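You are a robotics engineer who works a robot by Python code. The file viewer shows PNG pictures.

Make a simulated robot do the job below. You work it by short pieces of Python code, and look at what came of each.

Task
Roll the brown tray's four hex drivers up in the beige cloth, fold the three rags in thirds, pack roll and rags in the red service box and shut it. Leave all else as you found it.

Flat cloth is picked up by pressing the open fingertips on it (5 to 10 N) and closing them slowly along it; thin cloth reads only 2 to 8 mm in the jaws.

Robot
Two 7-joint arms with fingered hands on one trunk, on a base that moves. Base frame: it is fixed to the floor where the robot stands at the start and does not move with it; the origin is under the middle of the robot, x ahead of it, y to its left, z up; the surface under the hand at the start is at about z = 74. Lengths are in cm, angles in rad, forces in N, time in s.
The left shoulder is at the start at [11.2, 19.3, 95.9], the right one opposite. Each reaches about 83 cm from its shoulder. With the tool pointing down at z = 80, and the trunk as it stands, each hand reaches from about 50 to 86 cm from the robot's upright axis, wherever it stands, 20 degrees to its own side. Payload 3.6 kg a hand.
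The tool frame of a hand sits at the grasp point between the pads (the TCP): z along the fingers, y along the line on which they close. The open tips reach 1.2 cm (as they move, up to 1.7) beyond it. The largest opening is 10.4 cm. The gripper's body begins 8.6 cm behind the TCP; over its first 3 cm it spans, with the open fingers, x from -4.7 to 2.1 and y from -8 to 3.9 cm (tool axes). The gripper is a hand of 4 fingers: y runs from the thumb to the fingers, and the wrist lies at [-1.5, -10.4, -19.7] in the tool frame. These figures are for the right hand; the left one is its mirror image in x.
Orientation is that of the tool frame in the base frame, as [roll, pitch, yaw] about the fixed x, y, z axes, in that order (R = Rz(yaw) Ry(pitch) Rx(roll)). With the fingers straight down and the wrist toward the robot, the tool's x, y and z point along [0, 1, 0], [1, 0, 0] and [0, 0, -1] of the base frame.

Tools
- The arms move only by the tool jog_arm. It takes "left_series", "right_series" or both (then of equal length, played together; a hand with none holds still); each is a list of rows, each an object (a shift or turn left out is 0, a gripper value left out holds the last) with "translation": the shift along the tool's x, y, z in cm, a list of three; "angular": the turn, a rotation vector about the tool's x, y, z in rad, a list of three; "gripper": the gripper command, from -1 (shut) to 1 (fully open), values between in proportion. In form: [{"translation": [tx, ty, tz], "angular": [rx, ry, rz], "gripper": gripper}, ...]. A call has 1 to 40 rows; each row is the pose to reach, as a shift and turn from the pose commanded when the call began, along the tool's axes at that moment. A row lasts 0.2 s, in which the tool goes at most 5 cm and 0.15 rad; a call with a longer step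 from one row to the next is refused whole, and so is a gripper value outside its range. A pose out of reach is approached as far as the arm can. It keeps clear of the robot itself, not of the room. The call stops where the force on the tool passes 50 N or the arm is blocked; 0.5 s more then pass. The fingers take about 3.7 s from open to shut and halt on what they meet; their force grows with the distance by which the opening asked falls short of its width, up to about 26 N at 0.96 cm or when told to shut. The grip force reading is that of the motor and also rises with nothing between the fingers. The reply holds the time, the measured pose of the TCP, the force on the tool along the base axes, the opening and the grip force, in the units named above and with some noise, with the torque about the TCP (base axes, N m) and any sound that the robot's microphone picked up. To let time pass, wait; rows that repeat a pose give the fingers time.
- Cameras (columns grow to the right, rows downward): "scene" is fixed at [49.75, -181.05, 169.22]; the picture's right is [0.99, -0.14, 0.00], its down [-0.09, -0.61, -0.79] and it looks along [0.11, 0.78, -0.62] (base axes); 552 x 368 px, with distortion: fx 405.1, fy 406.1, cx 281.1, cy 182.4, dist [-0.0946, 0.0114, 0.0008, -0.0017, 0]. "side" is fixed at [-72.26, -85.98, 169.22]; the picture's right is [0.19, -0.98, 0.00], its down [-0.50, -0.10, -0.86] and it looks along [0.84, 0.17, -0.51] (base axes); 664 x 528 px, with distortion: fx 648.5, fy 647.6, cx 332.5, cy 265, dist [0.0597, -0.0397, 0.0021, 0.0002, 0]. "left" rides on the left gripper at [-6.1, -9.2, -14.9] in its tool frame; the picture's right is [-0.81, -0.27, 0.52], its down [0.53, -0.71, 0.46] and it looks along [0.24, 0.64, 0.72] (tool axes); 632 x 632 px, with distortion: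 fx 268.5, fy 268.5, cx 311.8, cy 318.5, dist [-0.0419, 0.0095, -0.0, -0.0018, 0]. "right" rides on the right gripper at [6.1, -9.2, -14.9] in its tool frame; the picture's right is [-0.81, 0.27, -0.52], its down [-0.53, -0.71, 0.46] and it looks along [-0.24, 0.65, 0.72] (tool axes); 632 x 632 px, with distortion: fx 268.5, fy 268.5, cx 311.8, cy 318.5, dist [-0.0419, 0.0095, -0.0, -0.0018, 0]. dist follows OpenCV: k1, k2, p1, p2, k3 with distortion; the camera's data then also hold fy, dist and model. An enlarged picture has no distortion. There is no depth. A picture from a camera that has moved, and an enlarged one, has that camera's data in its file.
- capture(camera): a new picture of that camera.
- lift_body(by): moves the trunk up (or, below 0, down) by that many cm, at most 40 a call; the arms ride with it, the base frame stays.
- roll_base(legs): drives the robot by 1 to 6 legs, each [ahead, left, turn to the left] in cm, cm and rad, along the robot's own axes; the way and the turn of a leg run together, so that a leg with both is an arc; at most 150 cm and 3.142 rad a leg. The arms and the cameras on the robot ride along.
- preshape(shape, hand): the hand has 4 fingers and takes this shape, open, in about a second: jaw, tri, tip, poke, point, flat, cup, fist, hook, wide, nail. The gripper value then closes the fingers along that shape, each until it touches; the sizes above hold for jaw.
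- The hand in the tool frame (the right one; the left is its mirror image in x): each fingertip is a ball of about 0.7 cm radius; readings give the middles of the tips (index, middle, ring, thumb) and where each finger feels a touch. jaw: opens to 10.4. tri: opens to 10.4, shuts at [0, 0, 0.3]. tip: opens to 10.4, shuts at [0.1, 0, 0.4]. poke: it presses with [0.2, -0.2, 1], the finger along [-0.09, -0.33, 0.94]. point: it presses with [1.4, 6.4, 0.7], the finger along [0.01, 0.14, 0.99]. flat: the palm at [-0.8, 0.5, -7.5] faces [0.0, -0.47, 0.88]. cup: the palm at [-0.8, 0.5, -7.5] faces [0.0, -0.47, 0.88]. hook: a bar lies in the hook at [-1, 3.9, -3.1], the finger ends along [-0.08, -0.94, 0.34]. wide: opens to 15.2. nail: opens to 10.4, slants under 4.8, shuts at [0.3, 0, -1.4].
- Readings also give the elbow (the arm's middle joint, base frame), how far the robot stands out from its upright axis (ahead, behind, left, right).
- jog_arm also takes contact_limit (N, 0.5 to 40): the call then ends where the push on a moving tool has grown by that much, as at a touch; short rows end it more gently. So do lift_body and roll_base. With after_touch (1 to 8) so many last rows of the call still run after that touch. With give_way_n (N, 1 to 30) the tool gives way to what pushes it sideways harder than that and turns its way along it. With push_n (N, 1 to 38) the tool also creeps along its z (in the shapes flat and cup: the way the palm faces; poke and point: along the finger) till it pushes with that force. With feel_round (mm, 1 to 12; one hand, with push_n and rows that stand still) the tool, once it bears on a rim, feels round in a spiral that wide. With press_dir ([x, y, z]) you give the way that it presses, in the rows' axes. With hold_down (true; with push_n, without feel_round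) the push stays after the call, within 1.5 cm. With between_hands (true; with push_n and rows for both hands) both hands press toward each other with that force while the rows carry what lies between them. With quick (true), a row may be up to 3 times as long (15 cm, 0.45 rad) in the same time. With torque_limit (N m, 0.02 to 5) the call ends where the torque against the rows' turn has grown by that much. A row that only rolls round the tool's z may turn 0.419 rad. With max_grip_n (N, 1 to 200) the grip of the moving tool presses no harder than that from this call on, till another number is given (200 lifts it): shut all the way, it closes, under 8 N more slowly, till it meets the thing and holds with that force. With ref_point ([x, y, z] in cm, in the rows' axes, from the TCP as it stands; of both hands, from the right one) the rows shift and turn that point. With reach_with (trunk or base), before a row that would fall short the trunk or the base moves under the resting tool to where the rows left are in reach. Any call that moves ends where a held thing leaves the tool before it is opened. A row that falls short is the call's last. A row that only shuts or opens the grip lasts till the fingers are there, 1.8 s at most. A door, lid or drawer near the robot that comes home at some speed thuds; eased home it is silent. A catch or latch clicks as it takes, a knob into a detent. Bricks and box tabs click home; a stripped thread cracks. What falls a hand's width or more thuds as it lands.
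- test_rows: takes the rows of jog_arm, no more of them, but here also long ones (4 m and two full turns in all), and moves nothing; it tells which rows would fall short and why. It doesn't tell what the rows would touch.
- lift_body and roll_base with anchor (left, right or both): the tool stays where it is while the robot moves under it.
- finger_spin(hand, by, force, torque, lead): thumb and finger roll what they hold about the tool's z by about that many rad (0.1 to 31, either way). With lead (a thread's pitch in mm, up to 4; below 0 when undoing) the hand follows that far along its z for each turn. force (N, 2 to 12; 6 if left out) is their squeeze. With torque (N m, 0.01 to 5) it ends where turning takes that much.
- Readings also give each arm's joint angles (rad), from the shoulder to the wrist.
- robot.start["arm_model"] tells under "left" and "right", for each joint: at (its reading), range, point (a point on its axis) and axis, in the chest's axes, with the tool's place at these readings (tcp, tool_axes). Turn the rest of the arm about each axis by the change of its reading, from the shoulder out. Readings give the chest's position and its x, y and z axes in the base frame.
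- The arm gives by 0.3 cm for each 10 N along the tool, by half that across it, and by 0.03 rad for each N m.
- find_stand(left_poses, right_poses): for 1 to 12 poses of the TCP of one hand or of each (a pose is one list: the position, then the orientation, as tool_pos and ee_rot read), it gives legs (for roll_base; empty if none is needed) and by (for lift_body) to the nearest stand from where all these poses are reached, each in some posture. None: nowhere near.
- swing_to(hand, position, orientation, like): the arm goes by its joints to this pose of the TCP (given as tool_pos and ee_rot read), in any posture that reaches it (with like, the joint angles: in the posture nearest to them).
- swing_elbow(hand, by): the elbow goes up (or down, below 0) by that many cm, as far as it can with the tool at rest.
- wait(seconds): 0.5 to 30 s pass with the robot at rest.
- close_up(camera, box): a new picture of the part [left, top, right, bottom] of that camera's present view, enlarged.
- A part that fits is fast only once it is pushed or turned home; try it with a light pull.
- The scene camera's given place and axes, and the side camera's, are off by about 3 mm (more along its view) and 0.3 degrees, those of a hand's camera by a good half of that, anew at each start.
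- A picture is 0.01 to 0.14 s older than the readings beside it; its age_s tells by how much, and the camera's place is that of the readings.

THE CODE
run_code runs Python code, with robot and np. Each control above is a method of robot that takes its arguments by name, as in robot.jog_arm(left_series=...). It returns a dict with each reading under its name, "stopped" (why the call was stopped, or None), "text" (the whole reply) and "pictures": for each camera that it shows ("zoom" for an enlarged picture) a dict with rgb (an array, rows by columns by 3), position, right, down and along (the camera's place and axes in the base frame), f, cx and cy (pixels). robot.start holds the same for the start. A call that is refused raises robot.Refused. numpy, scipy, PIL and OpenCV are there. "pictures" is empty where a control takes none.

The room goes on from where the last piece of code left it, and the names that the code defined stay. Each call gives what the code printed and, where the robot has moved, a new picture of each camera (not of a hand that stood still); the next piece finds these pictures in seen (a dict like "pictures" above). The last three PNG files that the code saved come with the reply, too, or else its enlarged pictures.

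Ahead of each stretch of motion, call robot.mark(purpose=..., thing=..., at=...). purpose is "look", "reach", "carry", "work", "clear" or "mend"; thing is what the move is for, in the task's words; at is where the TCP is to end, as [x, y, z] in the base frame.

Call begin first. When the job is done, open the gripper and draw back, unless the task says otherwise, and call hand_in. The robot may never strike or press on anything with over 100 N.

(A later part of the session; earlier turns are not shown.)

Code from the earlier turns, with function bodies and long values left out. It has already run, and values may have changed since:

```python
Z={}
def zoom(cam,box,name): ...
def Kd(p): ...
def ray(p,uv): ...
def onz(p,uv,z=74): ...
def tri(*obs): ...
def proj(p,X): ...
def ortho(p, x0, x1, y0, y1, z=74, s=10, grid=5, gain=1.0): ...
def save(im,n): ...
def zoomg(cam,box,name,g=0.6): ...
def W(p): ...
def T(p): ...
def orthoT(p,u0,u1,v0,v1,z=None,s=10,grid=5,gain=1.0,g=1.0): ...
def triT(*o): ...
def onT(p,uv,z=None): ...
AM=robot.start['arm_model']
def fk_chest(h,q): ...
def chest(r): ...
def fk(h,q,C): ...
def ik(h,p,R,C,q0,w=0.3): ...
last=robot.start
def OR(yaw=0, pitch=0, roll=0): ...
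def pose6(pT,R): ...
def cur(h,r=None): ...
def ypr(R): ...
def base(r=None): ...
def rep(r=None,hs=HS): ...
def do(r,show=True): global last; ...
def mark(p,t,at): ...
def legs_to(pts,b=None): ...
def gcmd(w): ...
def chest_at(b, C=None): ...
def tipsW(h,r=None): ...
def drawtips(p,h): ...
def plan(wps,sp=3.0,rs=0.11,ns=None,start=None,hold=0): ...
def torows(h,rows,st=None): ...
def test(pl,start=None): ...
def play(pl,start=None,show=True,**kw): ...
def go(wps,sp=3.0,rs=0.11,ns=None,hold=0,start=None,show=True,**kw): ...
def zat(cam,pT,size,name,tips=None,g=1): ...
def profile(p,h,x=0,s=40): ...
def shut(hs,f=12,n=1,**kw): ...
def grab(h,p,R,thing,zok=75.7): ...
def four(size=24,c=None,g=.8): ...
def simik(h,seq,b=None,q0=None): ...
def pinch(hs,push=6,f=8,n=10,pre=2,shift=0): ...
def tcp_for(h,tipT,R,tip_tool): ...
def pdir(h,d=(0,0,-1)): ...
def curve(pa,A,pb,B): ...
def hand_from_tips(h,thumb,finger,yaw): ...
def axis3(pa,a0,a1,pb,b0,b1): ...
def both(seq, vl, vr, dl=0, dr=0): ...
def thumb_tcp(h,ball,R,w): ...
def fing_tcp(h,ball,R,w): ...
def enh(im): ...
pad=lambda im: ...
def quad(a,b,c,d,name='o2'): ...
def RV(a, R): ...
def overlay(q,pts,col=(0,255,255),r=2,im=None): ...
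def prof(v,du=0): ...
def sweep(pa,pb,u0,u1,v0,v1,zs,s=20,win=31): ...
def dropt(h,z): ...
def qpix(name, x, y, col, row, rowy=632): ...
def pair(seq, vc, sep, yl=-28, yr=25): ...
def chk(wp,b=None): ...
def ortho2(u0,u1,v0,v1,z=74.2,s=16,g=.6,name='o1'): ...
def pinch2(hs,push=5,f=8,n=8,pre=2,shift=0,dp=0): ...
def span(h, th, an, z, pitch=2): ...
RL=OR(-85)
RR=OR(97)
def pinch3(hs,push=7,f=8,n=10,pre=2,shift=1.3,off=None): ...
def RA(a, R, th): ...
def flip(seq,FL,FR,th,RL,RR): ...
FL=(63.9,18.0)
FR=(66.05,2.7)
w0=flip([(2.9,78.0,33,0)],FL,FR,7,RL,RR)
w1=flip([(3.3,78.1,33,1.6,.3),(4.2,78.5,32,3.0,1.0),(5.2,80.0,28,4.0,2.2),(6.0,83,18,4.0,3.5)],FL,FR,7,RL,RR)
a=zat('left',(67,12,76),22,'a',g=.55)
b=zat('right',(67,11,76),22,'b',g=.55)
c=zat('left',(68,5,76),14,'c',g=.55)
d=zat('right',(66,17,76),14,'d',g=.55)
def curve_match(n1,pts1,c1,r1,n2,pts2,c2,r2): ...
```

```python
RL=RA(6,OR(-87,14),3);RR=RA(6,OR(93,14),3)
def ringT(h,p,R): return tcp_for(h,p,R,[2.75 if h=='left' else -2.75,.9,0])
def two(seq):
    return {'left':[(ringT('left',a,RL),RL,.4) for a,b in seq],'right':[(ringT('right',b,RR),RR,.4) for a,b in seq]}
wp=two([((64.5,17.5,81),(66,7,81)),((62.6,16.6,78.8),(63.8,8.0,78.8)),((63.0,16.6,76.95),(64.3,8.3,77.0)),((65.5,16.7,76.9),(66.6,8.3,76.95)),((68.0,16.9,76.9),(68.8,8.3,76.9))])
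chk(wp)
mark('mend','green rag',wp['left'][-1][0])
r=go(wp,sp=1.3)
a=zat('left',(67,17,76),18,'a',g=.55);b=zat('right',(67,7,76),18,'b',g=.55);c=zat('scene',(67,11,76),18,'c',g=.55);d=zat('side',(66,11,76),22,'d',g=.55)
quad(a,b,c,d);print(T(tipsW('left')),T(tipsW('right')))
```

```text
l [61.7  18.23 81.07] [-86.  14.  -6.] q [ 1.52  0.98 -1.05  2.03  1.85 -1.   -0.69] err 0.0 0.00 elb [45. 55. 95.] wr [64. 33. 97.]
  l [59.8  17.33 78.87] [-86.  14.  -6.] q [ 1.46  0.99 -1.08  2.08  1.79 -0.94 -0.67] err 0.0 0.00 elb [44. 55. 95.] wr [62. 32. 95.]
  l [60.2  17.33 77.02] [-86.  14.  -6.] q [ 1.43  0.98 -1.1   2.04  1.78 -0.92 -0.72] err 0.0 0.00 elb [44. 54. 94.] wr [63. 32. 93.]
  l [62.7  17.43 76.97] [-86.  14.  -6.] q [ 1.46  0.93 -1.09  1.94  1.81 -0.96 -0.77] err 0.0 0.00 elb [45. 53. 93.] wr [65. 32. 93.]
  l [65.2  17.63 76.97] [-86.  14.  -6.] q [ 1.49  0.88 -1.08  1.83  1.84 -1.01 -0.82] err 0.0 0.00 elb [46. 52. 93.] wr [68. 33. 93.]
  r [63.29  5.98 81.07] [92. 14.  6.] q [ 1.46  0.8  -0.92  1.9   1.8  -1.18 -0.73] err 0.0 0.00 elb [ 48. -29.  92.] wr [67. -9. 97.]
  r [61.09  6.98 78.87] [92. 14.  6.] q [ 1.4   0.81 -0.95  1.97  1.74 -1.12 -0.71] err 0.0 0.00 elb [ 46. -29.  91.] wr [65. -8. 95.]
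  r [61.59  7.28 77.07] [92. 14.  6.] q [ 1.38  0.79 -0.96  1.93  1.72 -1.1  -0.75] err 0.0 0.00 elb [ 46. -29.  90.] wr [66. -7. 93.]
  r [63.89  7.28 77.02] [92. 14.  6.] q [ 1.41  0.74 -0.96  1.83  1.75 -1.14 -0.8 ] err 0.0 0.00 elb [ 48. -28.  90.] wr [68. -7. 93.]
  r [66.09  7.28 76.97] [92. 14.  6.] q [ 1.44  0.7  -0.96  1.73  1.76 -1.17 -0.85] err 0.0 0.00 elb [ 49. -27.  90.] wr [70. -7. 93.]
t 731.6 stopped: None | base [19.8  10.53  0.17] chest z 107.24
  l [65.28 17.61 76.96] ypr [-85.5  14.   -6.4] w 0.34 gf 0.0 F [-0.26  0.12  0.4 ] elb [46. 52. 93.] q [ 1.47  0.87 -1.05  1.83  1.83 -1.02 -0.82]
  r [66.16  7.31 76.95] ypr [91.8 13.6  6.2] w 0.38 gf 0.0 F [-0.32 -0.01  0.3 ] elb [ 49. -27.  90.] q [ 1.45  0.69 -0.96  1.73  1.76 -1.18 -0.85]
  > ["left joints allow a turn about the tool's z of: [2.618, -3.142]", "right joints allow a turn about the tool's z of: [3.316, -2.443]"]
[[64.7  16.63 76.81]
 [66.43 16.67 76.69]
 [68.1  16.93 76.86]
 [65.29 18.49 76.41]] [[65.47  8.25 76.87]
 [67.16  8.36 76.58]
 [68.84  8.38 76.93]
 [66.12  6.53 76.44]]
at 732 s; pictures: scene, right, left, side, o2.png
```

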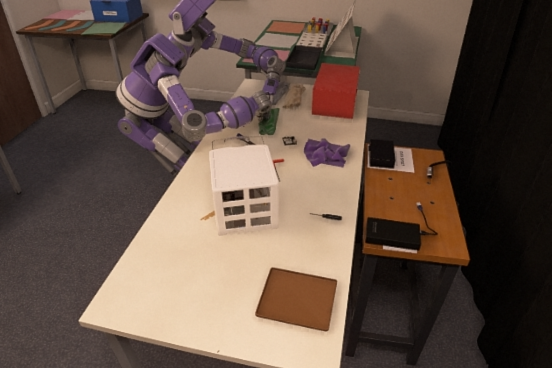

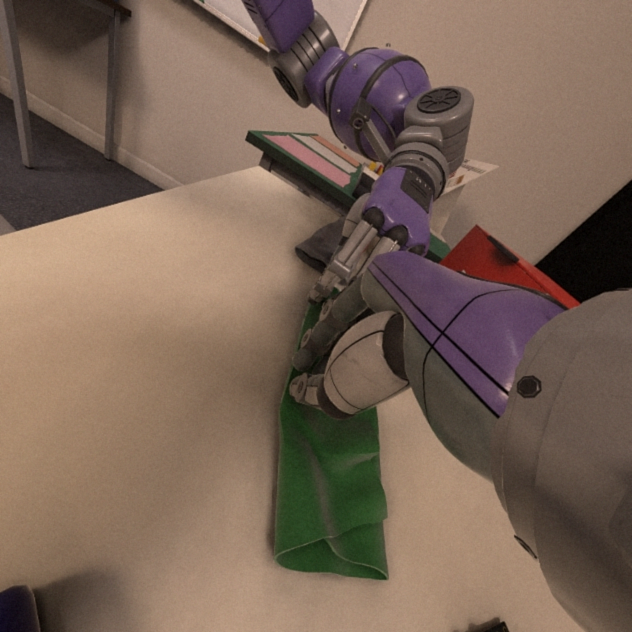

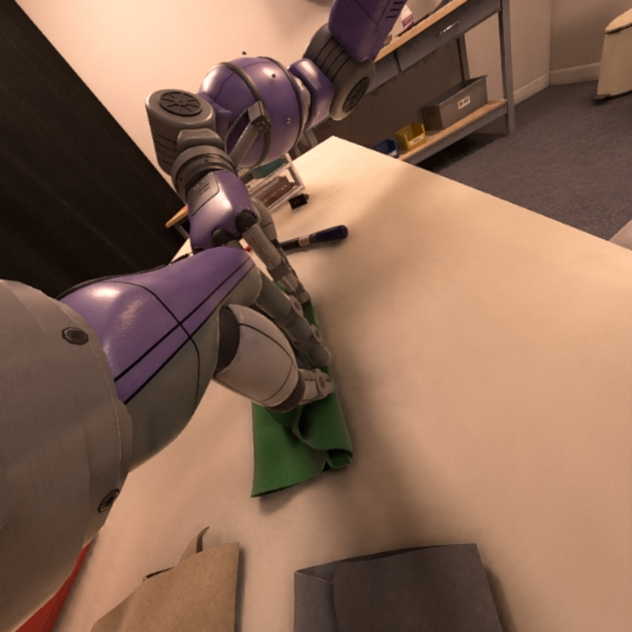

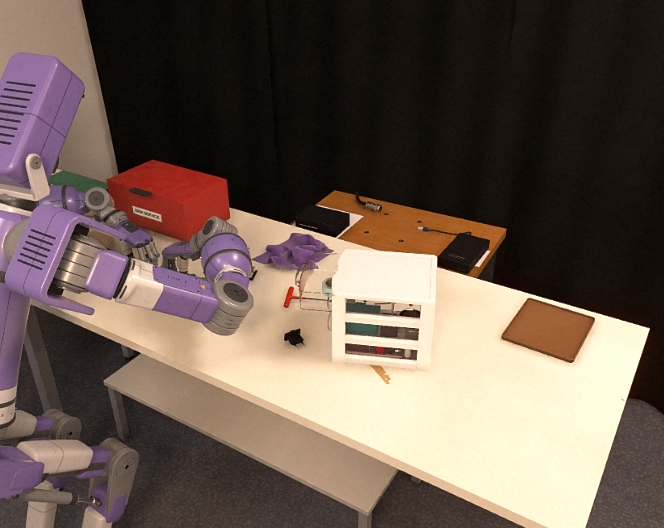

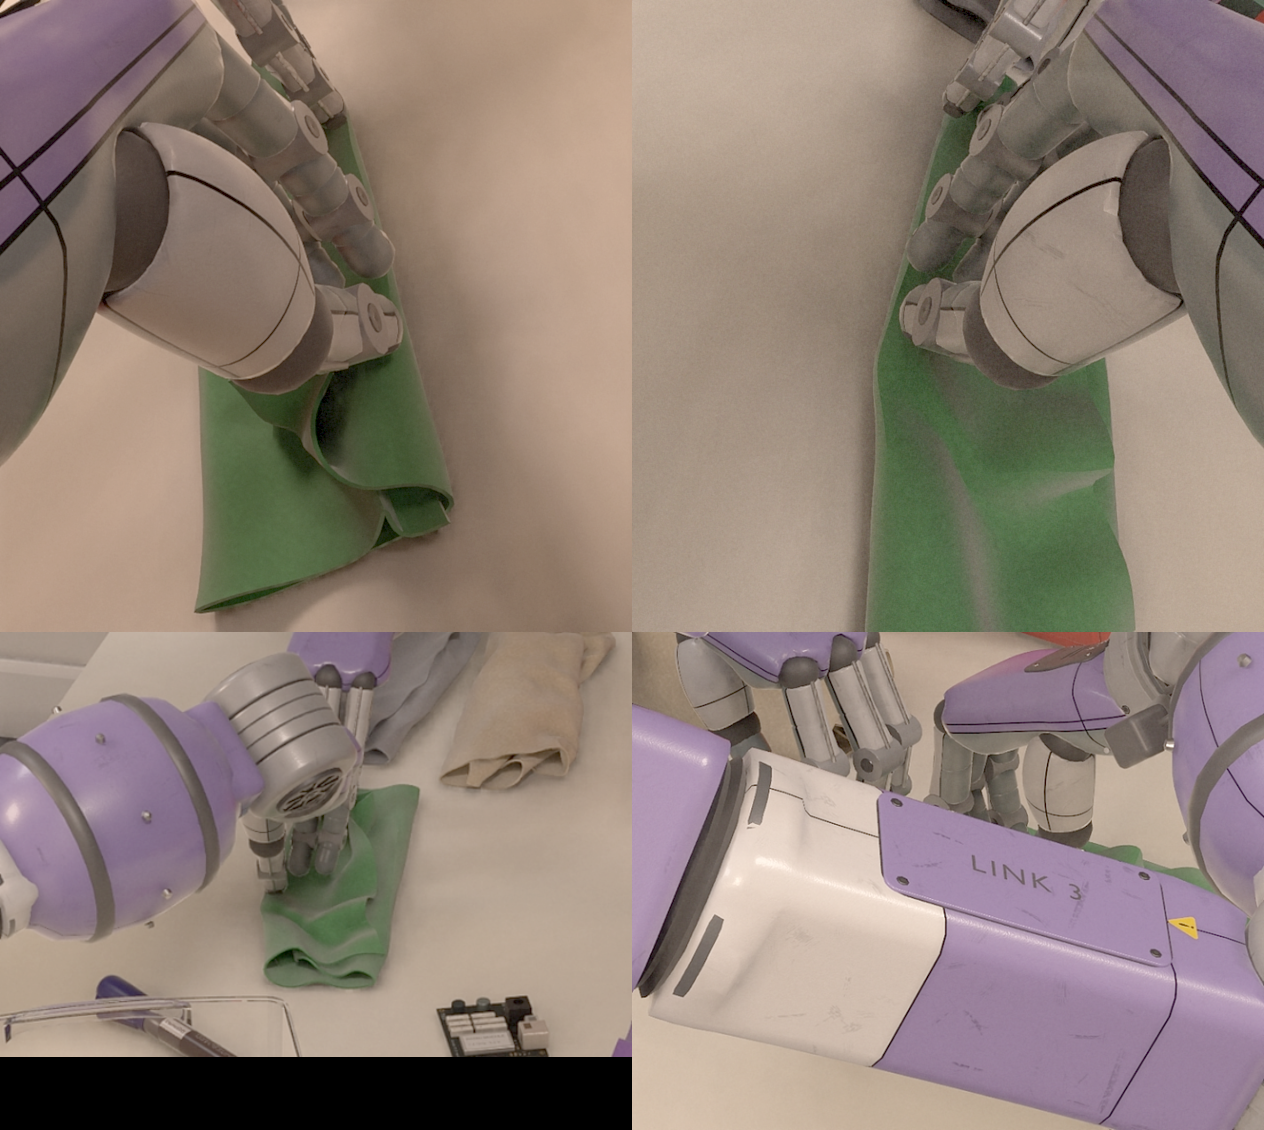

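```python
wp=two([((70.3,18.2,76.8),(71,8.2,76.85)),((72.6,20.2,76.7),(73.2,7.6,76.8)),((73.6,21.3,78.2),(74.3,7.0,78.3)),((73.5,22.5,83),(74.3,4.5,83))])
mark('mend','green rag',wp['left'][-1][0])
r=go(wp,sp=1.2)
a=zat('left',(68,17,76),20,'a',g=.55);b=zat('right',(69,7,76),20,'b',g=.55);c=zat('scene',(67,11,76),18,'c',g=.55);d=zat('side',(66,11,76),22,'d',g=.55)
quad(a,b,c,d)
```

```text
t 734.9 stopped: None | base [19.8  10.53  0.17] chest z 107.2
  l [70.7  23.21 83.11] ypr [-85.5  13.9  -6. ] w 0.34 gf 0.1 F [-0.73 -0.06  0.8 ] elb [48. 52. 96.] q [ 1.62  0.87 -0.97  1.62  1.98 -1.24 -0.93]
  r [71.58  3.4  83.04] ypr [91.2 14.   6.3] w 0.38 gf 0.2 F [0.09 0.03 0.4 ] elb [ 51. -26.  94.] q [ 1.61  0.68 -0.89  1.53  1.88 -1.35 -0.92]
  > ["left joints allow a turn about the tool's z of: [2.269, -3.491]", "right joints allow a turn about the tool's z of: [3.665, -2.094]"]
at 735 s; pictures: scene, right, left, side, o2.png
```

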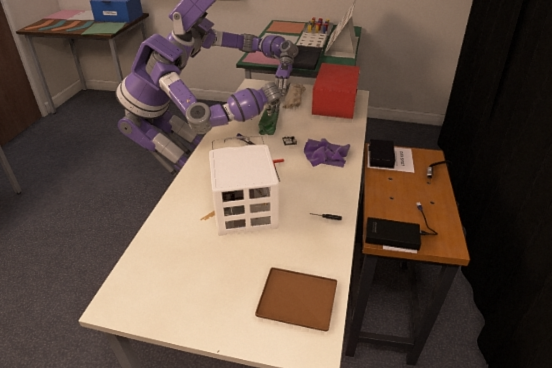

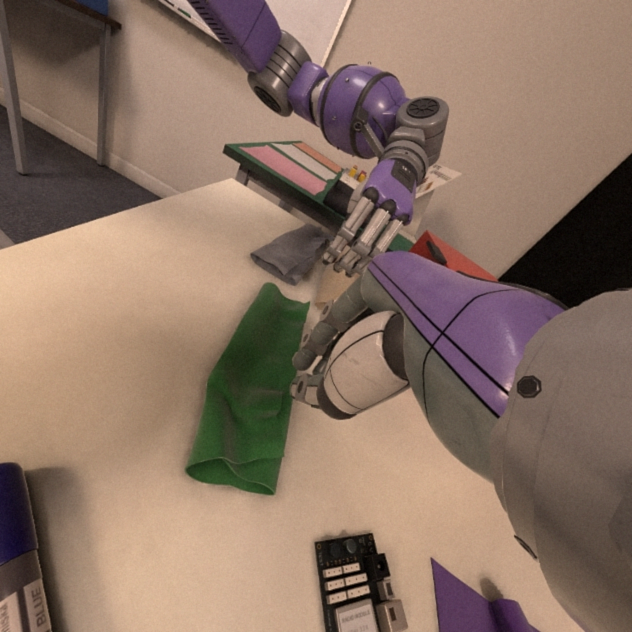

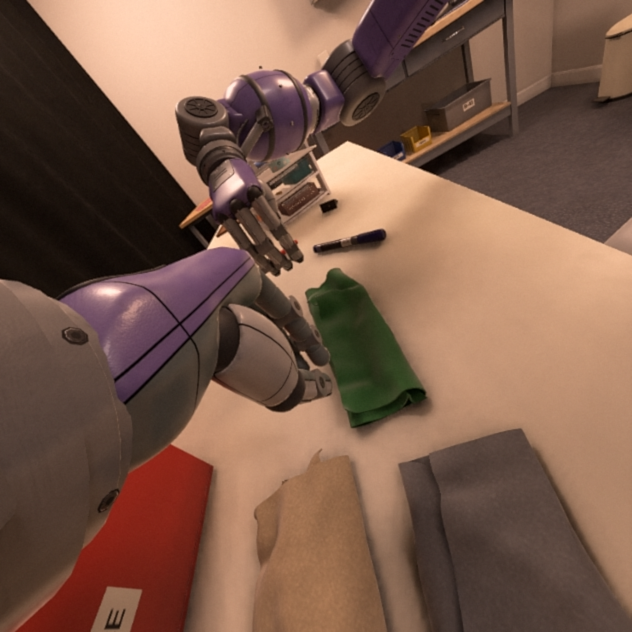

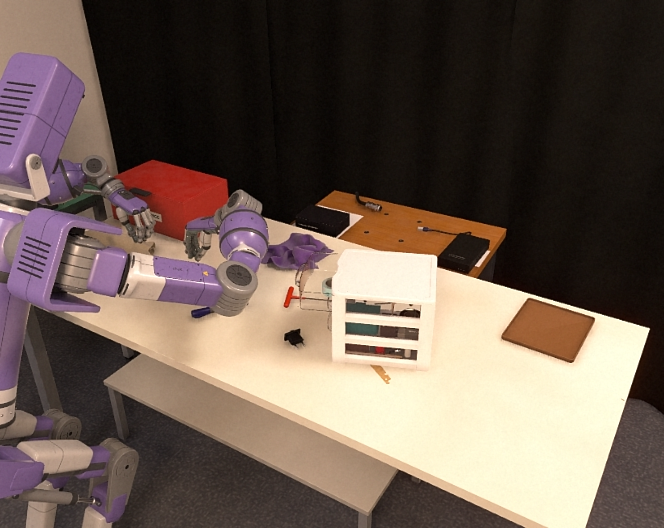

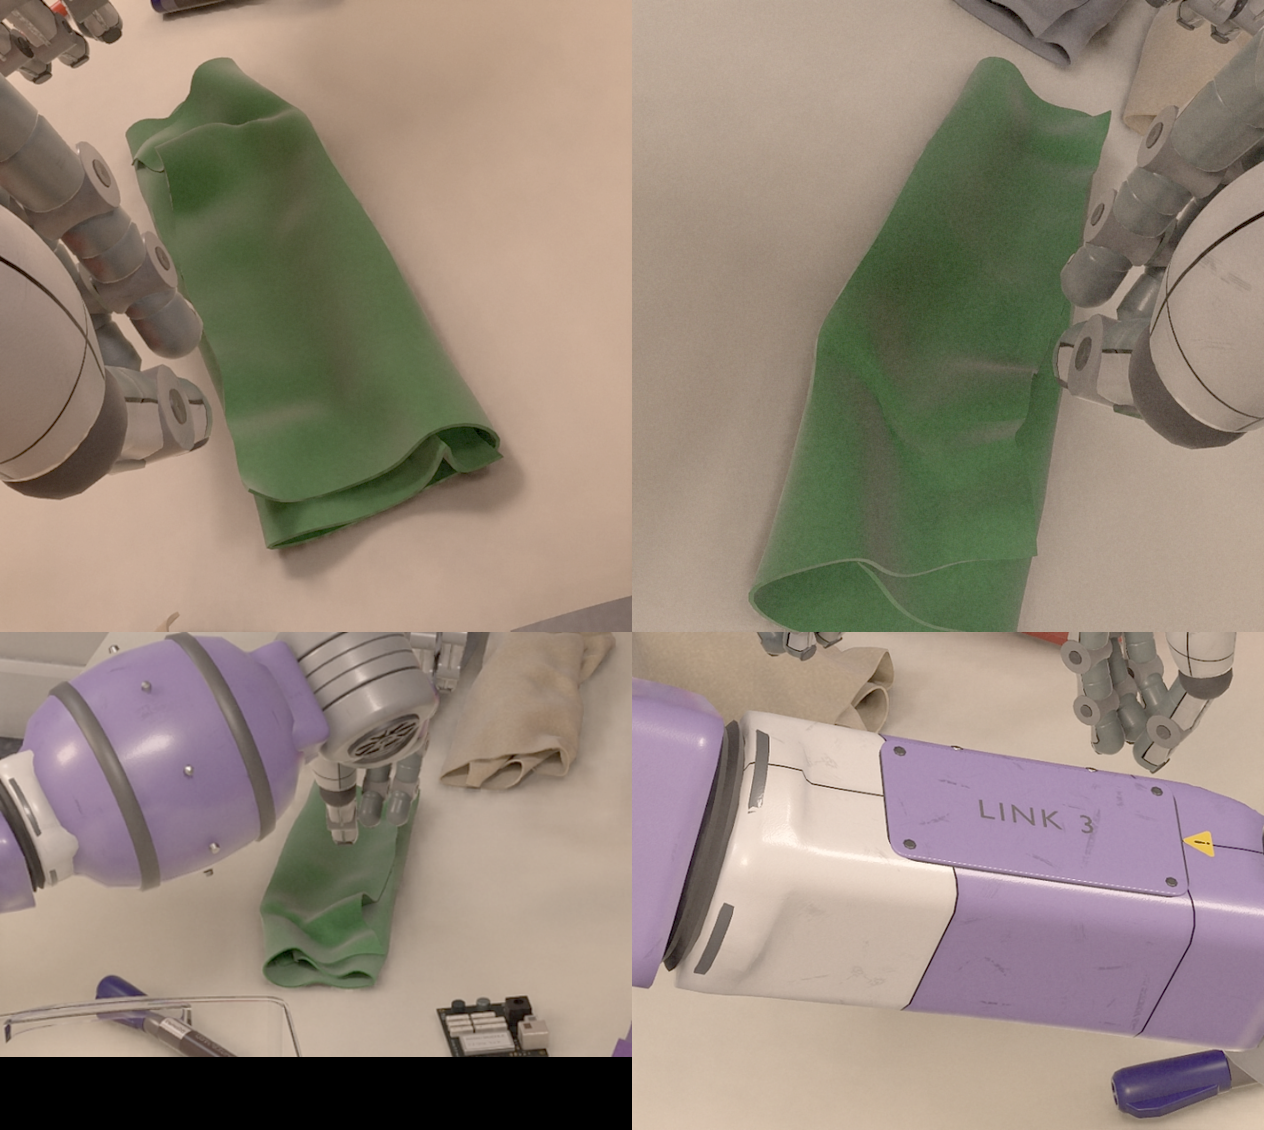

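```python
a=zat('scene',(98,-10,76),26,'a',g=.55);b=zat('side',(98,-10,76),28,'b',g=.55);c=zat('scene',(75,-42,88),50,'c',g=.8);d=zat('side',(75,-42,86),50,'d',g=1)
quad(a,b,c,d)
ps=robot.capture(camera='scene')['pictures']['scene'];pd_=robot.capture(camera='side')['pictures']['side']
save(np.hstack([orthoT(Z['a'],84,112,-26,6,74.2,17,2,g=.55),orthoT(Z['b'],84,112,-26,6,74.2,17,2,g=.55)]),'o1')
```

```text
at 735 s; pictures: o2.png, o1.png
```

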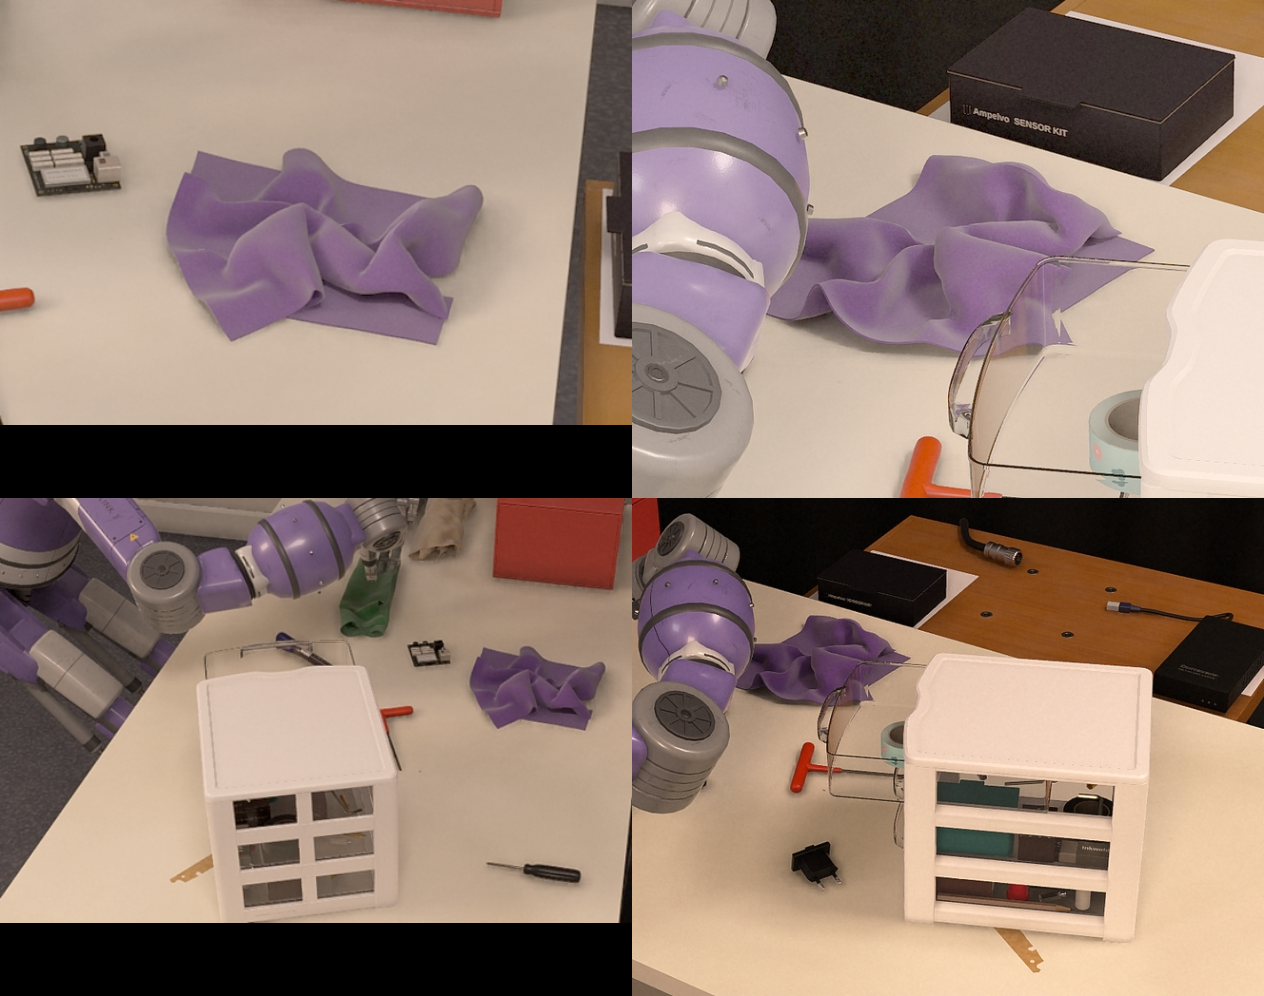

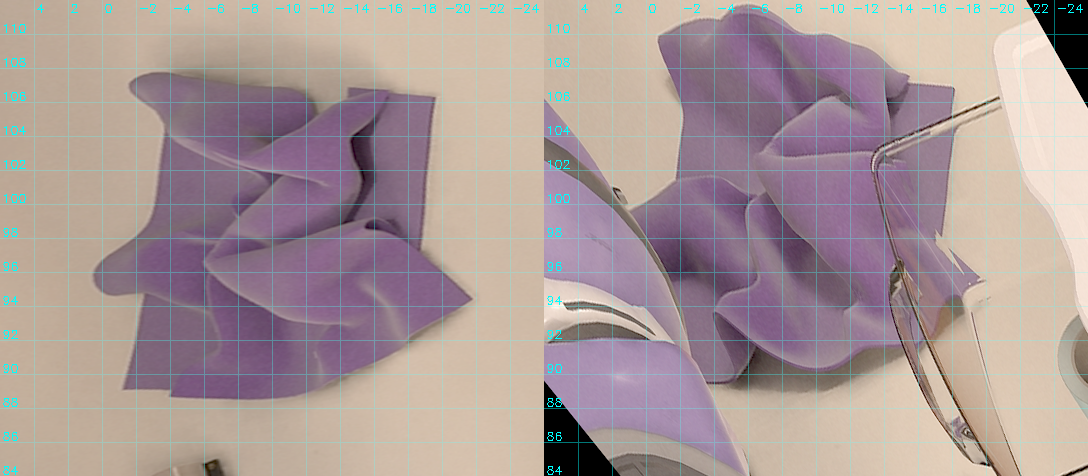

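```python
ry=498
print('drawer near top',triT(qpix('c',206,652,0,1,ry),qpix('d',828,757,1,1,ry)))
print('drawer far top',triT(qpix('c',345,643,0,1,ry),qpix('d',865,662,1,1,ry)))
print('unit top near-left',triT(qpix('c',199,683,0,1,ry),qpix('d',903,760,1,1,ry)))
print('unit top far-left',triT(qpix('c',362,666,0,1,ry),qpix('d',935,657,1,1,ry)))
print('unit top near-right',triT(qpix('c',204,792,0,1,ry),qpix('d',1148,778,1,1,ry)))
print('purple near right',triT(qpix('a',231,341,0,0),qpix('b',1073,345,1,0)))
print('purple far right',triT(qpix('a',437,344,0,0),qpix('b',1154,250,1,0)))
pr_=robot.capture(camera='right')['pictures']['right']
print('near-left by right cam',onT(pr_,(432,558),74.0))
def wpts(b,pl,pr,yl,yr,pit=0):
    simik('left',[(pl,OR(yl,pit))],b=b);simik('right',[(pr,OR(yr,pit))],b=b)
for b in [(26,-8,0),(26,-4,-8),(27,0,-10)]:
    print(b);wpts(b,(92.5,-1.8,75.4),(97.3,-18.3,75.4),-8,30)
```

```text
drawer near top (array([ 59.74, -37.79,  92.01]), array([0.04, 0.04]))
drawer far top (array([ 75.92, -31.62,  92.09]), array([0.39, 0.39]))
unit top near-left (array([ 61.62, -44.92,  92.71]), array([0.36, 0.36]))
unit top far-left (array([ 79.58, -37.67,  92.84]), array([0.24, 0.24]))
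unit top near-right (array([ 69.66, -65.33,  93.49]), array([0.16, 0.16]))
purple near right (array([ 94.46, -20.81,  74.33]), array([0.66, 0.66]))
purple far right (array([106.41, -18.56,  74.06]), array([0.42, 0.42]))
near-left by right cam [90.18 -0.66 74.  ]
(26, -8, 0)
  l [92.5 -1.8 75.4] [-8. -0.  0.] q [ 1.61  0.36 -1.    1.39  0.57 -1.26  0.7 ] err 0.0 0.00 elb [61. 20. 91.] wr [82.  1. 95.]
  r [ 97.3 -18.3  75.4] [30. -0.  0.] q [ 1.74  0.39 -1.05  1.01  1.06 -0.99 -0.03] err 0.0 0.00 elb [ 63. -36.  95.] wr [ 89. -25.  95.]
(26, -4, -8)
  l [92.5 -1.8 75.4] [-8. -0.  0.] q [ 1.55  0.46 -0.94  1.5   0.52 -1.33  0.79] err 0.0 0.00 elb [63. 22. 90.] wr [82.  1. 95.]
  r [ 97.3 -18.3  75.4] [30. -0.  0.] q [ 1.84  0.21 -1.15  0.75  1.24 -0.92 -0.23] err 0.0 0.00 elb [ 61. -32.  97.] wr [ 89. -25.  95.]
(27, 0, -10)
  l [92.5 -1.8 75.4] [-8. -0.  0.] q [ 1.54  0.43 -0.95  1.52  0.48 -1.38  0.86] err 0.0 0.00 elb [65. 24. 90.] wr [82.  1. 95.]
  r [ 97.3 -18.3  75.4] [30. -0.  0.] q [ 1.84  0.24 -1.14  0.77  1.28 -0.93 -0.31] err 0.0 0.00 elb [ 61. -30.  97.] wr [ 89. -25.  95.]
at 735 s; pictures: none, as the robot has not moved
```

```python
A_=np.array([59.7,-37.8]);e1=np.array([16.2,6.2]);e1/=np.linalg.norm(e1);e2=np.array([e1[1],-e1[0]])
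def dclear(p):
    d=np.array(p[:2])-A_;x=d@e1;y=d@e2
    dx=max(-1.5-x,x-19,0);dy=max(-2-y,y-32,0);dz=max(p[2]-93.3,0)
    return np.sqrt(dx*dx+dy*dy+dz*dz)
def armclear(h,p,R,b,q0=None):
    C=chest_at(b);q=np.array(last[h+'_joint angles'] if q0 is None else q0)
    q,e,er=ik(h,W(p),R,C,q);pts=T(fk(h,q,C)[2])
    S=[pts[1]+(pts[3]-pts[1])*t for t in np.linspace(0,1,10)]+[pts[3]+(pts[5]-pts[3])*t for t in np.linspace(0,1,10)]
    return round(min(dclear(s) for s in S),1),round(e,1),q.round(2),pts[3].round(0),pts[1].round(0)
for b in [(26,8,0),(28,8,0),(28,10,-8),(28,12,-12),(29,6,0),(28,12,0),(28,4,8)]:
    print(b)
    print('  R',armclear('right',(97.3,-18.0,75.4),OR(22),b))
    print('  L',armclear('left',(92.5,-2.2,75.4),OR(-12),b))
print([l for l in last['text'].split('\n') if 'stands' in l or 'trunk' in l or 'chest' in l])
```

```text
(26, 8, 0)
  R (np.float64(4.7), np.float64(0.0), array([ 1.73,  0.63, -1.  ,  0.97,  1.22, -0.95, -0.19]), array([ 60., -27.,  96.]), array([ 35., -11., 106.]))
  L (np.float64(31.2), np.float64(0.0), array([ 1.78, -0.04, -1.23,  1.  ,  0.58, -1.17,  0.83]), array([64., 24., 95.]), array([ 35.,  27., 106.]))
(28, 8, 0)
  R (np.float64(3.8), np.float64(0.0), array([ 1.66,  0.69, -0.95,  1.12,  1.17, -0.98, -0.11]), array([ 60., -29.,  95.]), array([ 37., -11., 106.]))
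  L (np.float64(31.2), np.float64(0.0), array([ 1.72, -0.  , -1.19,  1.14,  0.52, -1.25,  0.86]), array([65., 25., 93.]), array([ 37.,  27., 106.]))
(28, 10, -8)
  R (np.float64(5.4), np.float64(0.0), array([ 1.78,  0.47, -1.06,  0.88,  1.26, -0.95, -0.26]), array([ 59., -26.,  96.]), array([ 34., -10., 106.]))
  L (np.float64(31.2), np.float64(0.0), array([ 1.67,  0.14, -1.12,  1.27,  0.47, -1.33,  0.91]), array([67., 26., 92.]), array([ 39.,  28., 106.]))
(28, 12, -12)
  R (np.float64(6.9), np.float64(0.0), array([ 1.85,  0.35, -1.12,  0.68,  1.36, -0.93, -0.4 ]), array([ 59., -23.,  97.]), array([ 33.,  -8., 106.]))
  L (np.float64(31.2), np.float64(0.0), array([ 1.66,  0.18, -1.1 ,  1.29,  0.46, -1.35,  0.95]), array([69., 27., 92.]), array([ 41.,  29., 106.]))
(29, 6, 0)
  R (np.float64(2.8), np.float64(0.0), array([ 1.61,  0.69, -0.92,  1.22,  1.09, -1.01, -0.02]), array([ 60., -31.,  94.]), array([ 38., -13., 106.]))
  L (np.float64(31.2), np.float64(0.0), array([ 1.67,  0.06, -1.14,  1.26,  0.49, -1.3 ,  0.85]), array([66., 25., 92.]), array([ 38.,  25., 106.]))
(28, 12, 0)
  R (np.float64(5.2), np.float64(0.0), array([ 1.68,  0.73, -0.97,  1.04,  1.27, -0.96, -0.24]), array([ 59., -26.,  96.]), array([ 37.,  -7., 106.]))
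  L (np.float64(31.2), np.float64(0.0), array([ 1.78, -0.13, -1.27,  0.97,  0.56, -1.19,  0.9 ]), array([65., 25., 95.]), array([ 37.,  31., 106.]))
(28, 4, 8)
  R (np.float64(2.1), np.float64(0.0), array([ 1.52,  0.85, -0.83,  1.32,  1.08, -1.01,  0.05]), array([ 61., -33.,  94.]), array([ 39., -14., 106.]))
  L (np.float64(31.2), np.float64(0.0), array([ 1.75, -0.1 , -1.23,  1.05,  0.58, -1.17,  0.77]), array([63., 23., 94.]), array([ 34.,  25., 106.]))
['trunk travel left (down, up): [-29.0, 24.6]', 'stands out: [61.0, 29.0, 49.0, 45.0]', 'chest position: [29.07, 0.72, 107.2]', 'chest axes: [[0.7707, -0.2841, -0.5704], [0.3459, 0.9383, 0.0], [0.5352, -0.1973, 0.8214]]']
at 735 s; pictures: none, as the robot has not moved
```

```python
b=(26,10,0)
RLp=OR(-14,14)
pL=thumb_tcp('left',[91.1,-1.7,75.1],RLp,3.7);print(pL)
for p,R in [((80,14,85),OR(-50,12)),(pL+[-1,1,6],RLp),(pL,RLp),(pL+[-6.5,15,0],OR(-5,14))]:
    print('L',armclear('left',p,R,b))
for p,R in [((69,-6,85),OR(45)),((93,-6,80),OR(40)),((93,-6,75.4),OR(35))]:
    print('R',armclear('right',p,R,b))
print(AM['left']['range'])
```

```text
[93.45 -2.29 76.04]
L (np.float64(56.0), np.float64(0.0), array([ 1.5 ,  0.69, -0.84,  2.  ,  1.05, -1.14,  0.16]), array([56., 48., 92.]), array([ 35.,  29., 106.]))
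L (np.float64(33.4), np.float64(0.0), array([ 1.66,  0.01, -1.05,  1.32,  0.27, -1.24,  0.83]), array([63., 27., 92.]), array([ 35.,  29., 106.]))
L (np.float64(32.0), np.float64(0.0), array([ 1.59, -0.05, -1.06,  1.15,  0.18, -1.08,  0.84]), array([61., 25., 90.]), array([ 35.,  29., 106.]))
L (np.float64(44.9), np.float64(0.0), array([ 1.26,  0.3 , -0.83,  1.79,  0.07, -1.36,  0.8 ]), array([55., 37., 83.]), array([ 35.,  29., 106.]))
R (np.float64(10.7), np.float64(0.0), array([ 1.37,  1.17, -0.71,  2.36,  1.27, -1.21,  0.26]), array([ 46., -37.,  97.]), array([ 35.,  -9., 106.]))
R (np.float64(10.1), np.float64(0.0), array([ 1.73,  0.62, -0.98,  1.27,  1.26, -1.12, -0.22]), array([ 60., -25.,  96.]), array([ 35.,  -9., 106.]))
R (np.float64(10.5), np.float64(0.0), array([ 1.63,  0.6 , -0.96,  1.27,  1.14, -1.04, -0.13]), array([ 59., -25.,  93.]), array([ 35.,  -9., 106.]))
[[-1.15192, 2.96706], [-0.40143, 2.56563], [-2.56563, 2.56563], [0.03491, 2.51327], [-2.86234, 2.86234], [-2.00713, 2.00713], [-3.00197, 3.00197]]
at 735 s; pictures: none, as the robot has not moved
```

```python
mark('reach','purple rag',pL+[-.5,.5,5])
r=robot.roll_base(legs=legs_to([(26,10,0)]),anchor='right');do(r)
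if not r['stopped']:
    wp={'left':[((83,14,85),OR(-50,14),2.5),(pL+[-2.5,3,7],OR(-20,14),3.7),(pL+[-.5,.5,4.5],RLp,3.7)],
        'right':[((69.5,-3,85),OR(70,6),2),((69,-5.5,85.5),OR(50),3.7),((69,-6,85.5),OR(45),3.7)]}
    r=go(wp,sp=2.8,rs=.13)
a=zat('left',(93,-4,75),16,'a',g=.55);b=zat('right',(95,-10,75),28,'b',g=.55)
save(np.hstack([a['im'],b['im']]),'s1')
ortho2(82,110,-24,8,z=74.1,s=17)
```

```text
t 736.9 stopped: None | base [25.92 10.4   0.06] chest z 107.22
  l [76.91 22.63 83.11] ypr [-85.6  13.9  -6. ] w 0.34 gf 0.1 F [-0.41 -0.05  0.  ] elb [54. 52. 96.] q [ 1.62  0.87 -0.97  1.62  1.98 -1.24 -0.93]
  r [71.54  3.45 83.02] ypr [91.  14.   6.3] w 0.38 gf 0.0 F [ 0.16 -0.15  0.6 ] elb [ 54. -30.  93.] q [ 1.52  0.81 -0.9   1.83  1.87 -1.24 -0.78]
t 740.3 stopped: None | base [25.93 10.39  0.06] chest z 107.22
  l [92.94 -1.75 80.59] ypr [-13.8  14.1   0.2] w 3.61 gf 0.1 F [-0.06 -0.13  0.8 ] elb [64. 28. 94.] q [ 1.75  0.03 -1.22  1.26  0.35 -1.16  0.96]
  r [69.05 -5.98 85.49] ypr [45.2  0.1 -0.1] w 3.7 gf 0.0 F [0.15 0.16 0.6 ] elb [ 46. -37.  99.] q [ 1.49  1.21 -0.84  2.36  1.3  -1.16  0.28]
  > ["left joints allow a turn about the tool's z of: [1.396, -0.873]", "right joints allow a turn about the tool's z of: [0.524, -2.618]"]
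at 740 s; pictures: scene, right, left, side, s1.png, o1.png
```

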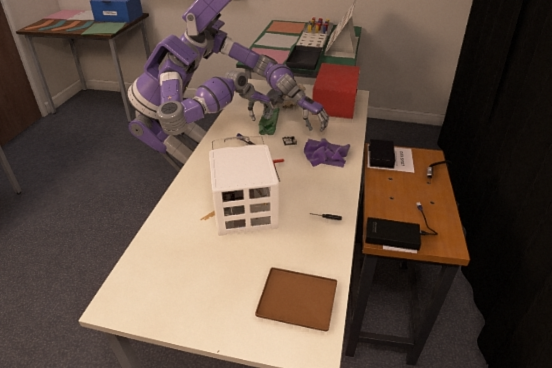

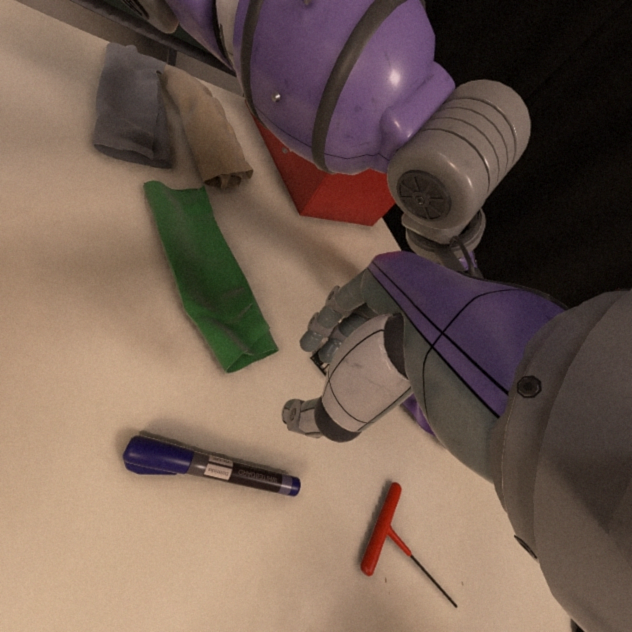

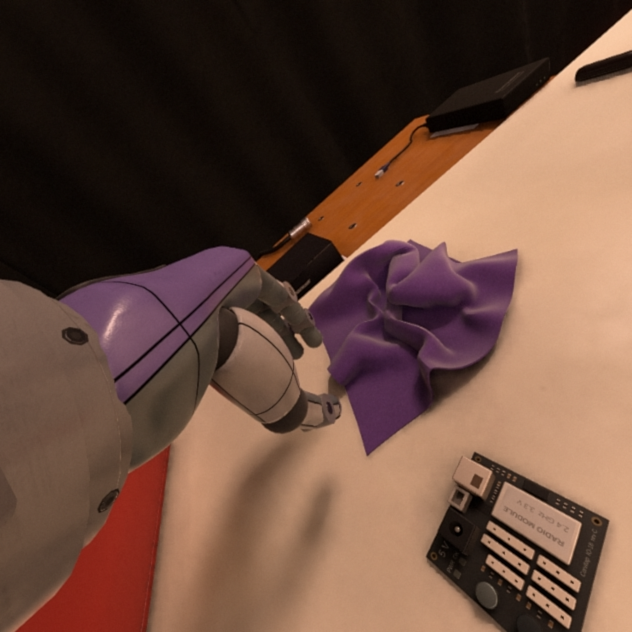

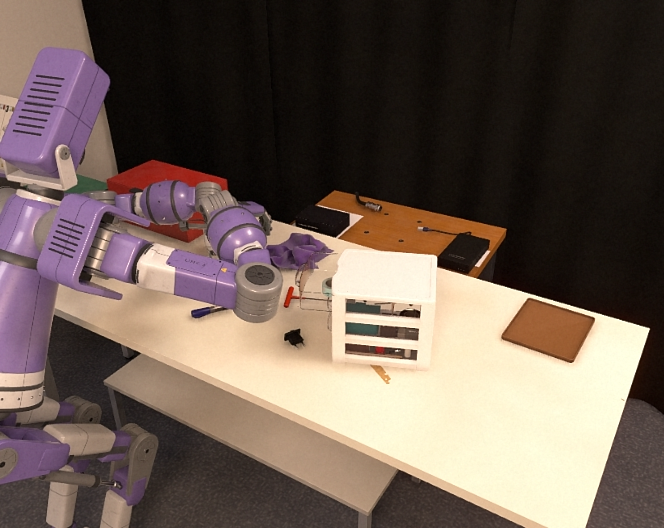

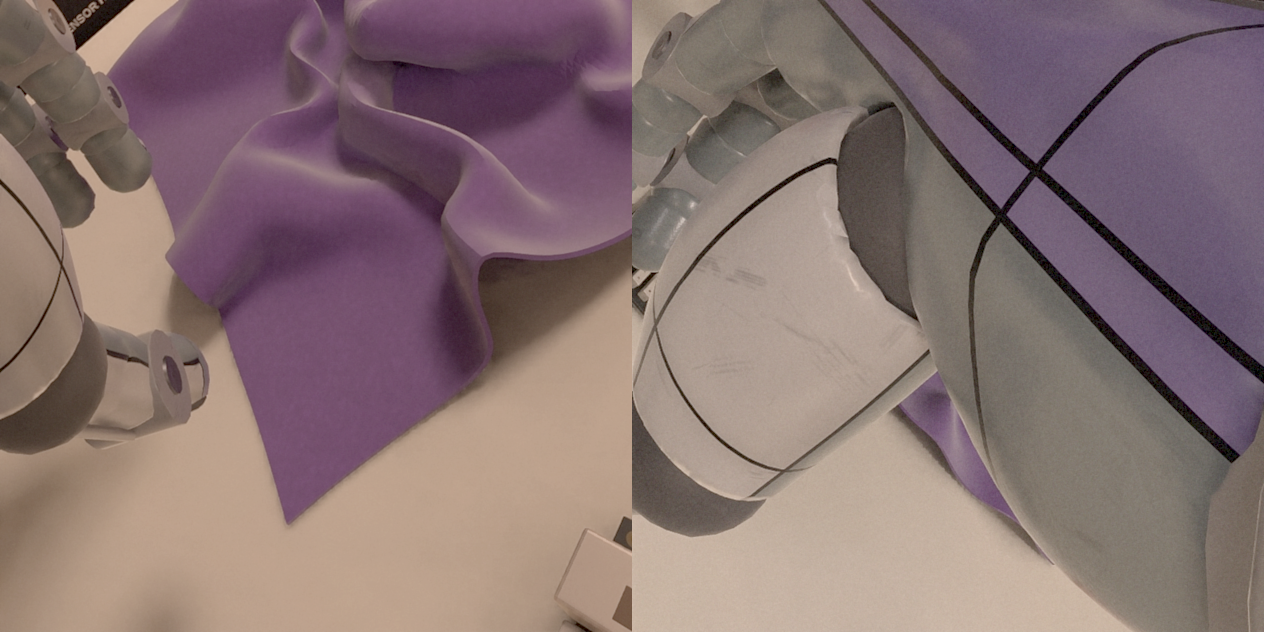

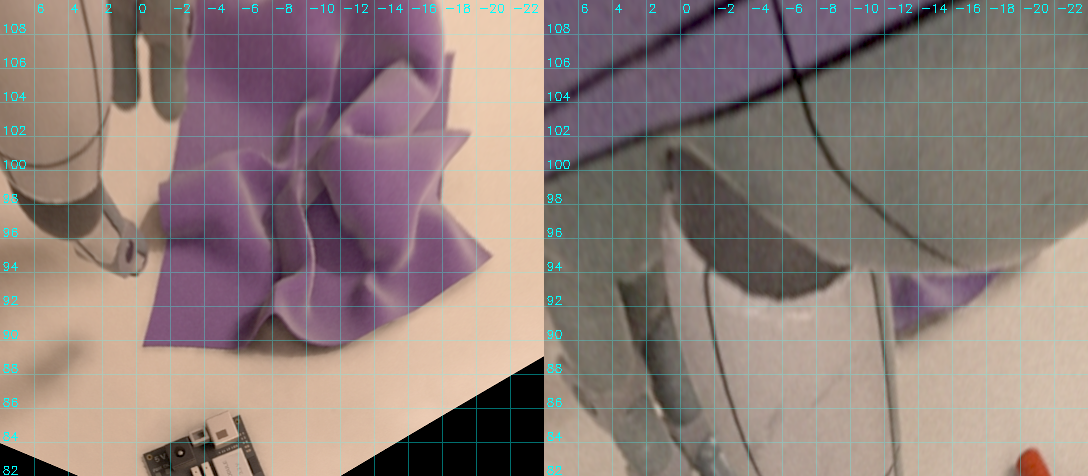

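```python
RL=OR(-28)
pL=thumb_tcp('left',[90.45,-1.4,75.1],RL,3.7);print(pL)
mark('reach','purple rag',pL)
r=go({'left':[(pL+[-.2,.1,2],OR(-25,4),3.7),(pL+[0,0,.1],RL,3.7)]},sp=1.2)
a=zat('left',(93,-3,74.5),12,'a',g=.55);b=zat('scene',(93,-4,75),14,'b',g=.55)
a['im']=overlay(a,dropt('left',74.0),r=3)
quad(a,b,a,b) if False else save(a['im'],'s1')
save(b['im'],'s2')
print(T(tipsW('left')))
```

```text
[92.73 -2.61 75.43]
t 742.3 stopped: None | base [25.93 10.39  0.06] chest z 107.22
  l [92.73 -2.66 75.49] ypr [-28.3  -0.1  -0.1] w 3.61 gf 0.0 F [ 0.08 -0.5   0.2 ] elb [64. 24. 97.] q [ 1.84 -0.07 -1.31  0.87  0.85 -0.98  0.49]
  > ["left joints allow a turn about the tool's z of: [0.524, -0.873]"]
[[94.75 -4.41 75.12]
 [95.57 -2.91 75.02]
 [96.3  -1.55 75.51]
 [90.43 -1.46 75.2 ]]
at 742 s; pictures: scene, left, side, s1.png, s2.png
```

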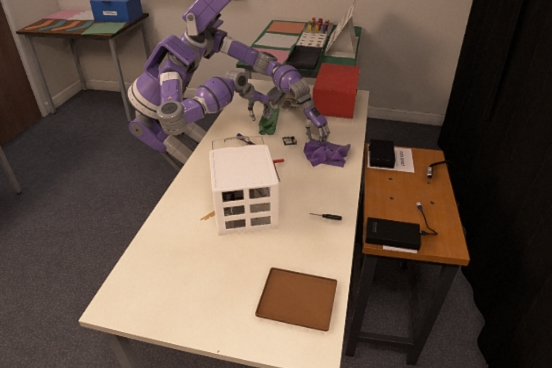

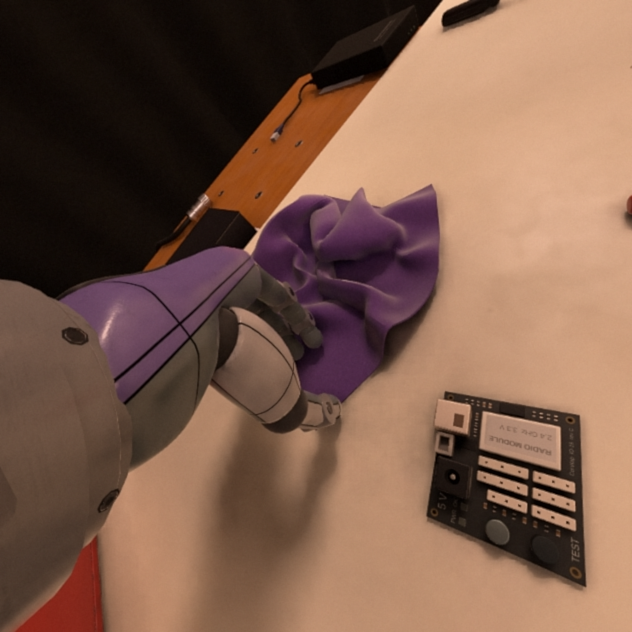

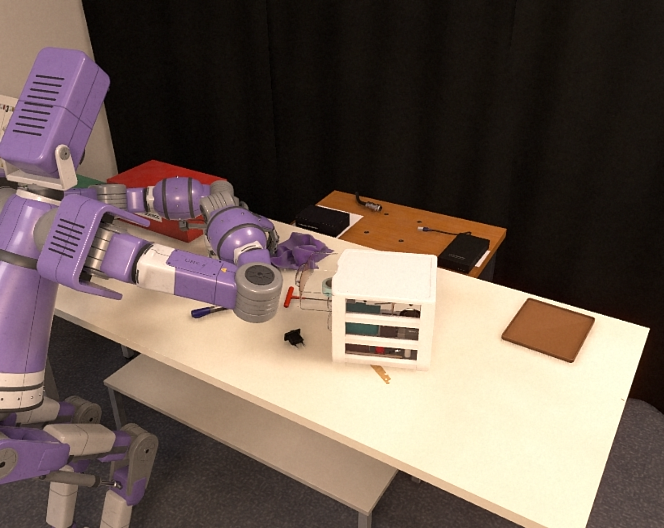

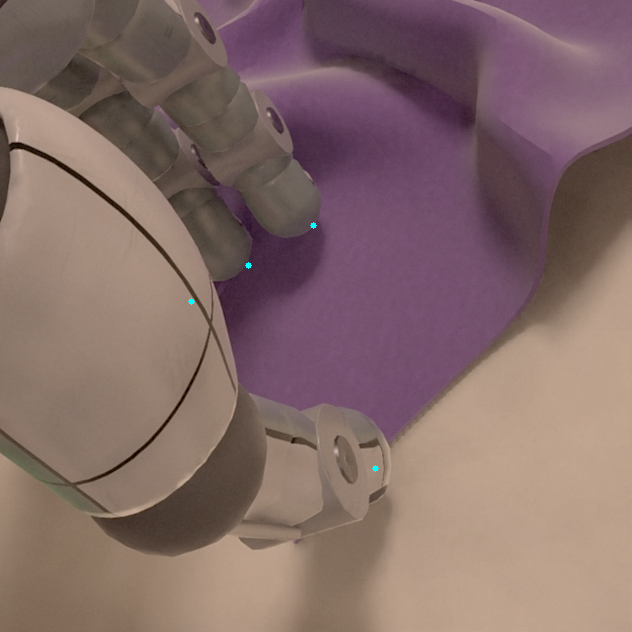

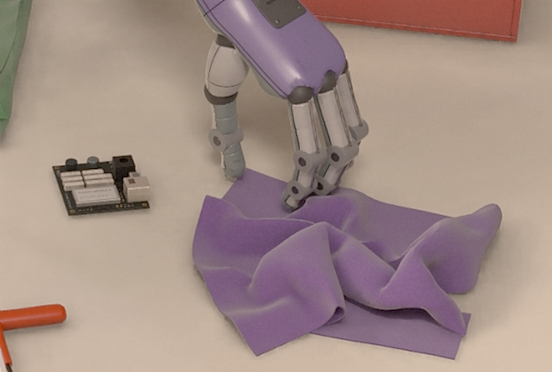

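```python
for uv in [(297,542),(400,437),(470,368),(535,290)]:
    print(uv,onT(Z['a'],uv,74.0),onT(Z['a'],uv,73.8))
```

```text
(297, 542) [90.88  0.45 74.  ] [90.99  0.5  73.8 ]
(400, 437) [90.37 -2.16 74.  ] [90.48 -2.14 73.8 ]
(470, 368) [90.01 -3.88 74.  ] [90.11 -3.88 73.8 ]
(535, 290) [89.82 -5.67 74.  ] [89.92 -5.69 73.8 ]
at 742 s; pictures: none, as the robot has not moved
```

```python
RL=OR(-30);R8=OR(-30,9)
th=[91.5,-0.7]
wp={'left':[(thumb_tcp('left',[90.7,-1.25,75.9],OR(-29,5),3.7),OR(-29,5),3.7),(thumb_tcp('left',th+[75.7],R8,3.7),R8,3.7),(thumb_tcp('left',th+[74.88],R8,3.7),R8,3.7),(thumb_tcp('left',th+[74.92],OR(-30,1),3.7),OR(-30,1),3.7)]}
mark('reach','purple rag',wp['left'][-1][0])
r=go(wp,ns=[2,2,2,3])
a=zat('left',(93,-3,74.5),12,'a',g=.55)
a['im']=overlay(a,dropt('left',74.0),r=3);save(a['im'],'s1')
print(T(tipsW('left')))
```

```text
t 744.7 stopped: None | base [25.93 10.39  0.06] chest z 107.23
  l [93.73 -2.   75.34] ypr [-29.8   1.2   0.2] w 3.73 gf 0.0 F [-0.07 -0.67  0.8 ] elb [64. 25. 97.] q [ 1.86 -0.06 -1.35  0.84  0.9  -0.92  0.45]
  > ["left joints allow a turn about the tool's z of: [0.524, -0.873]"]
[[95.72 -3.79 75.02]
 [96.58 -2.31 74.94]
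 [97.32 -0.97 75.43]
 [91.46 -0.73 75.  ]]
at 745 s; pictures: scene, left, side, s1.png
```

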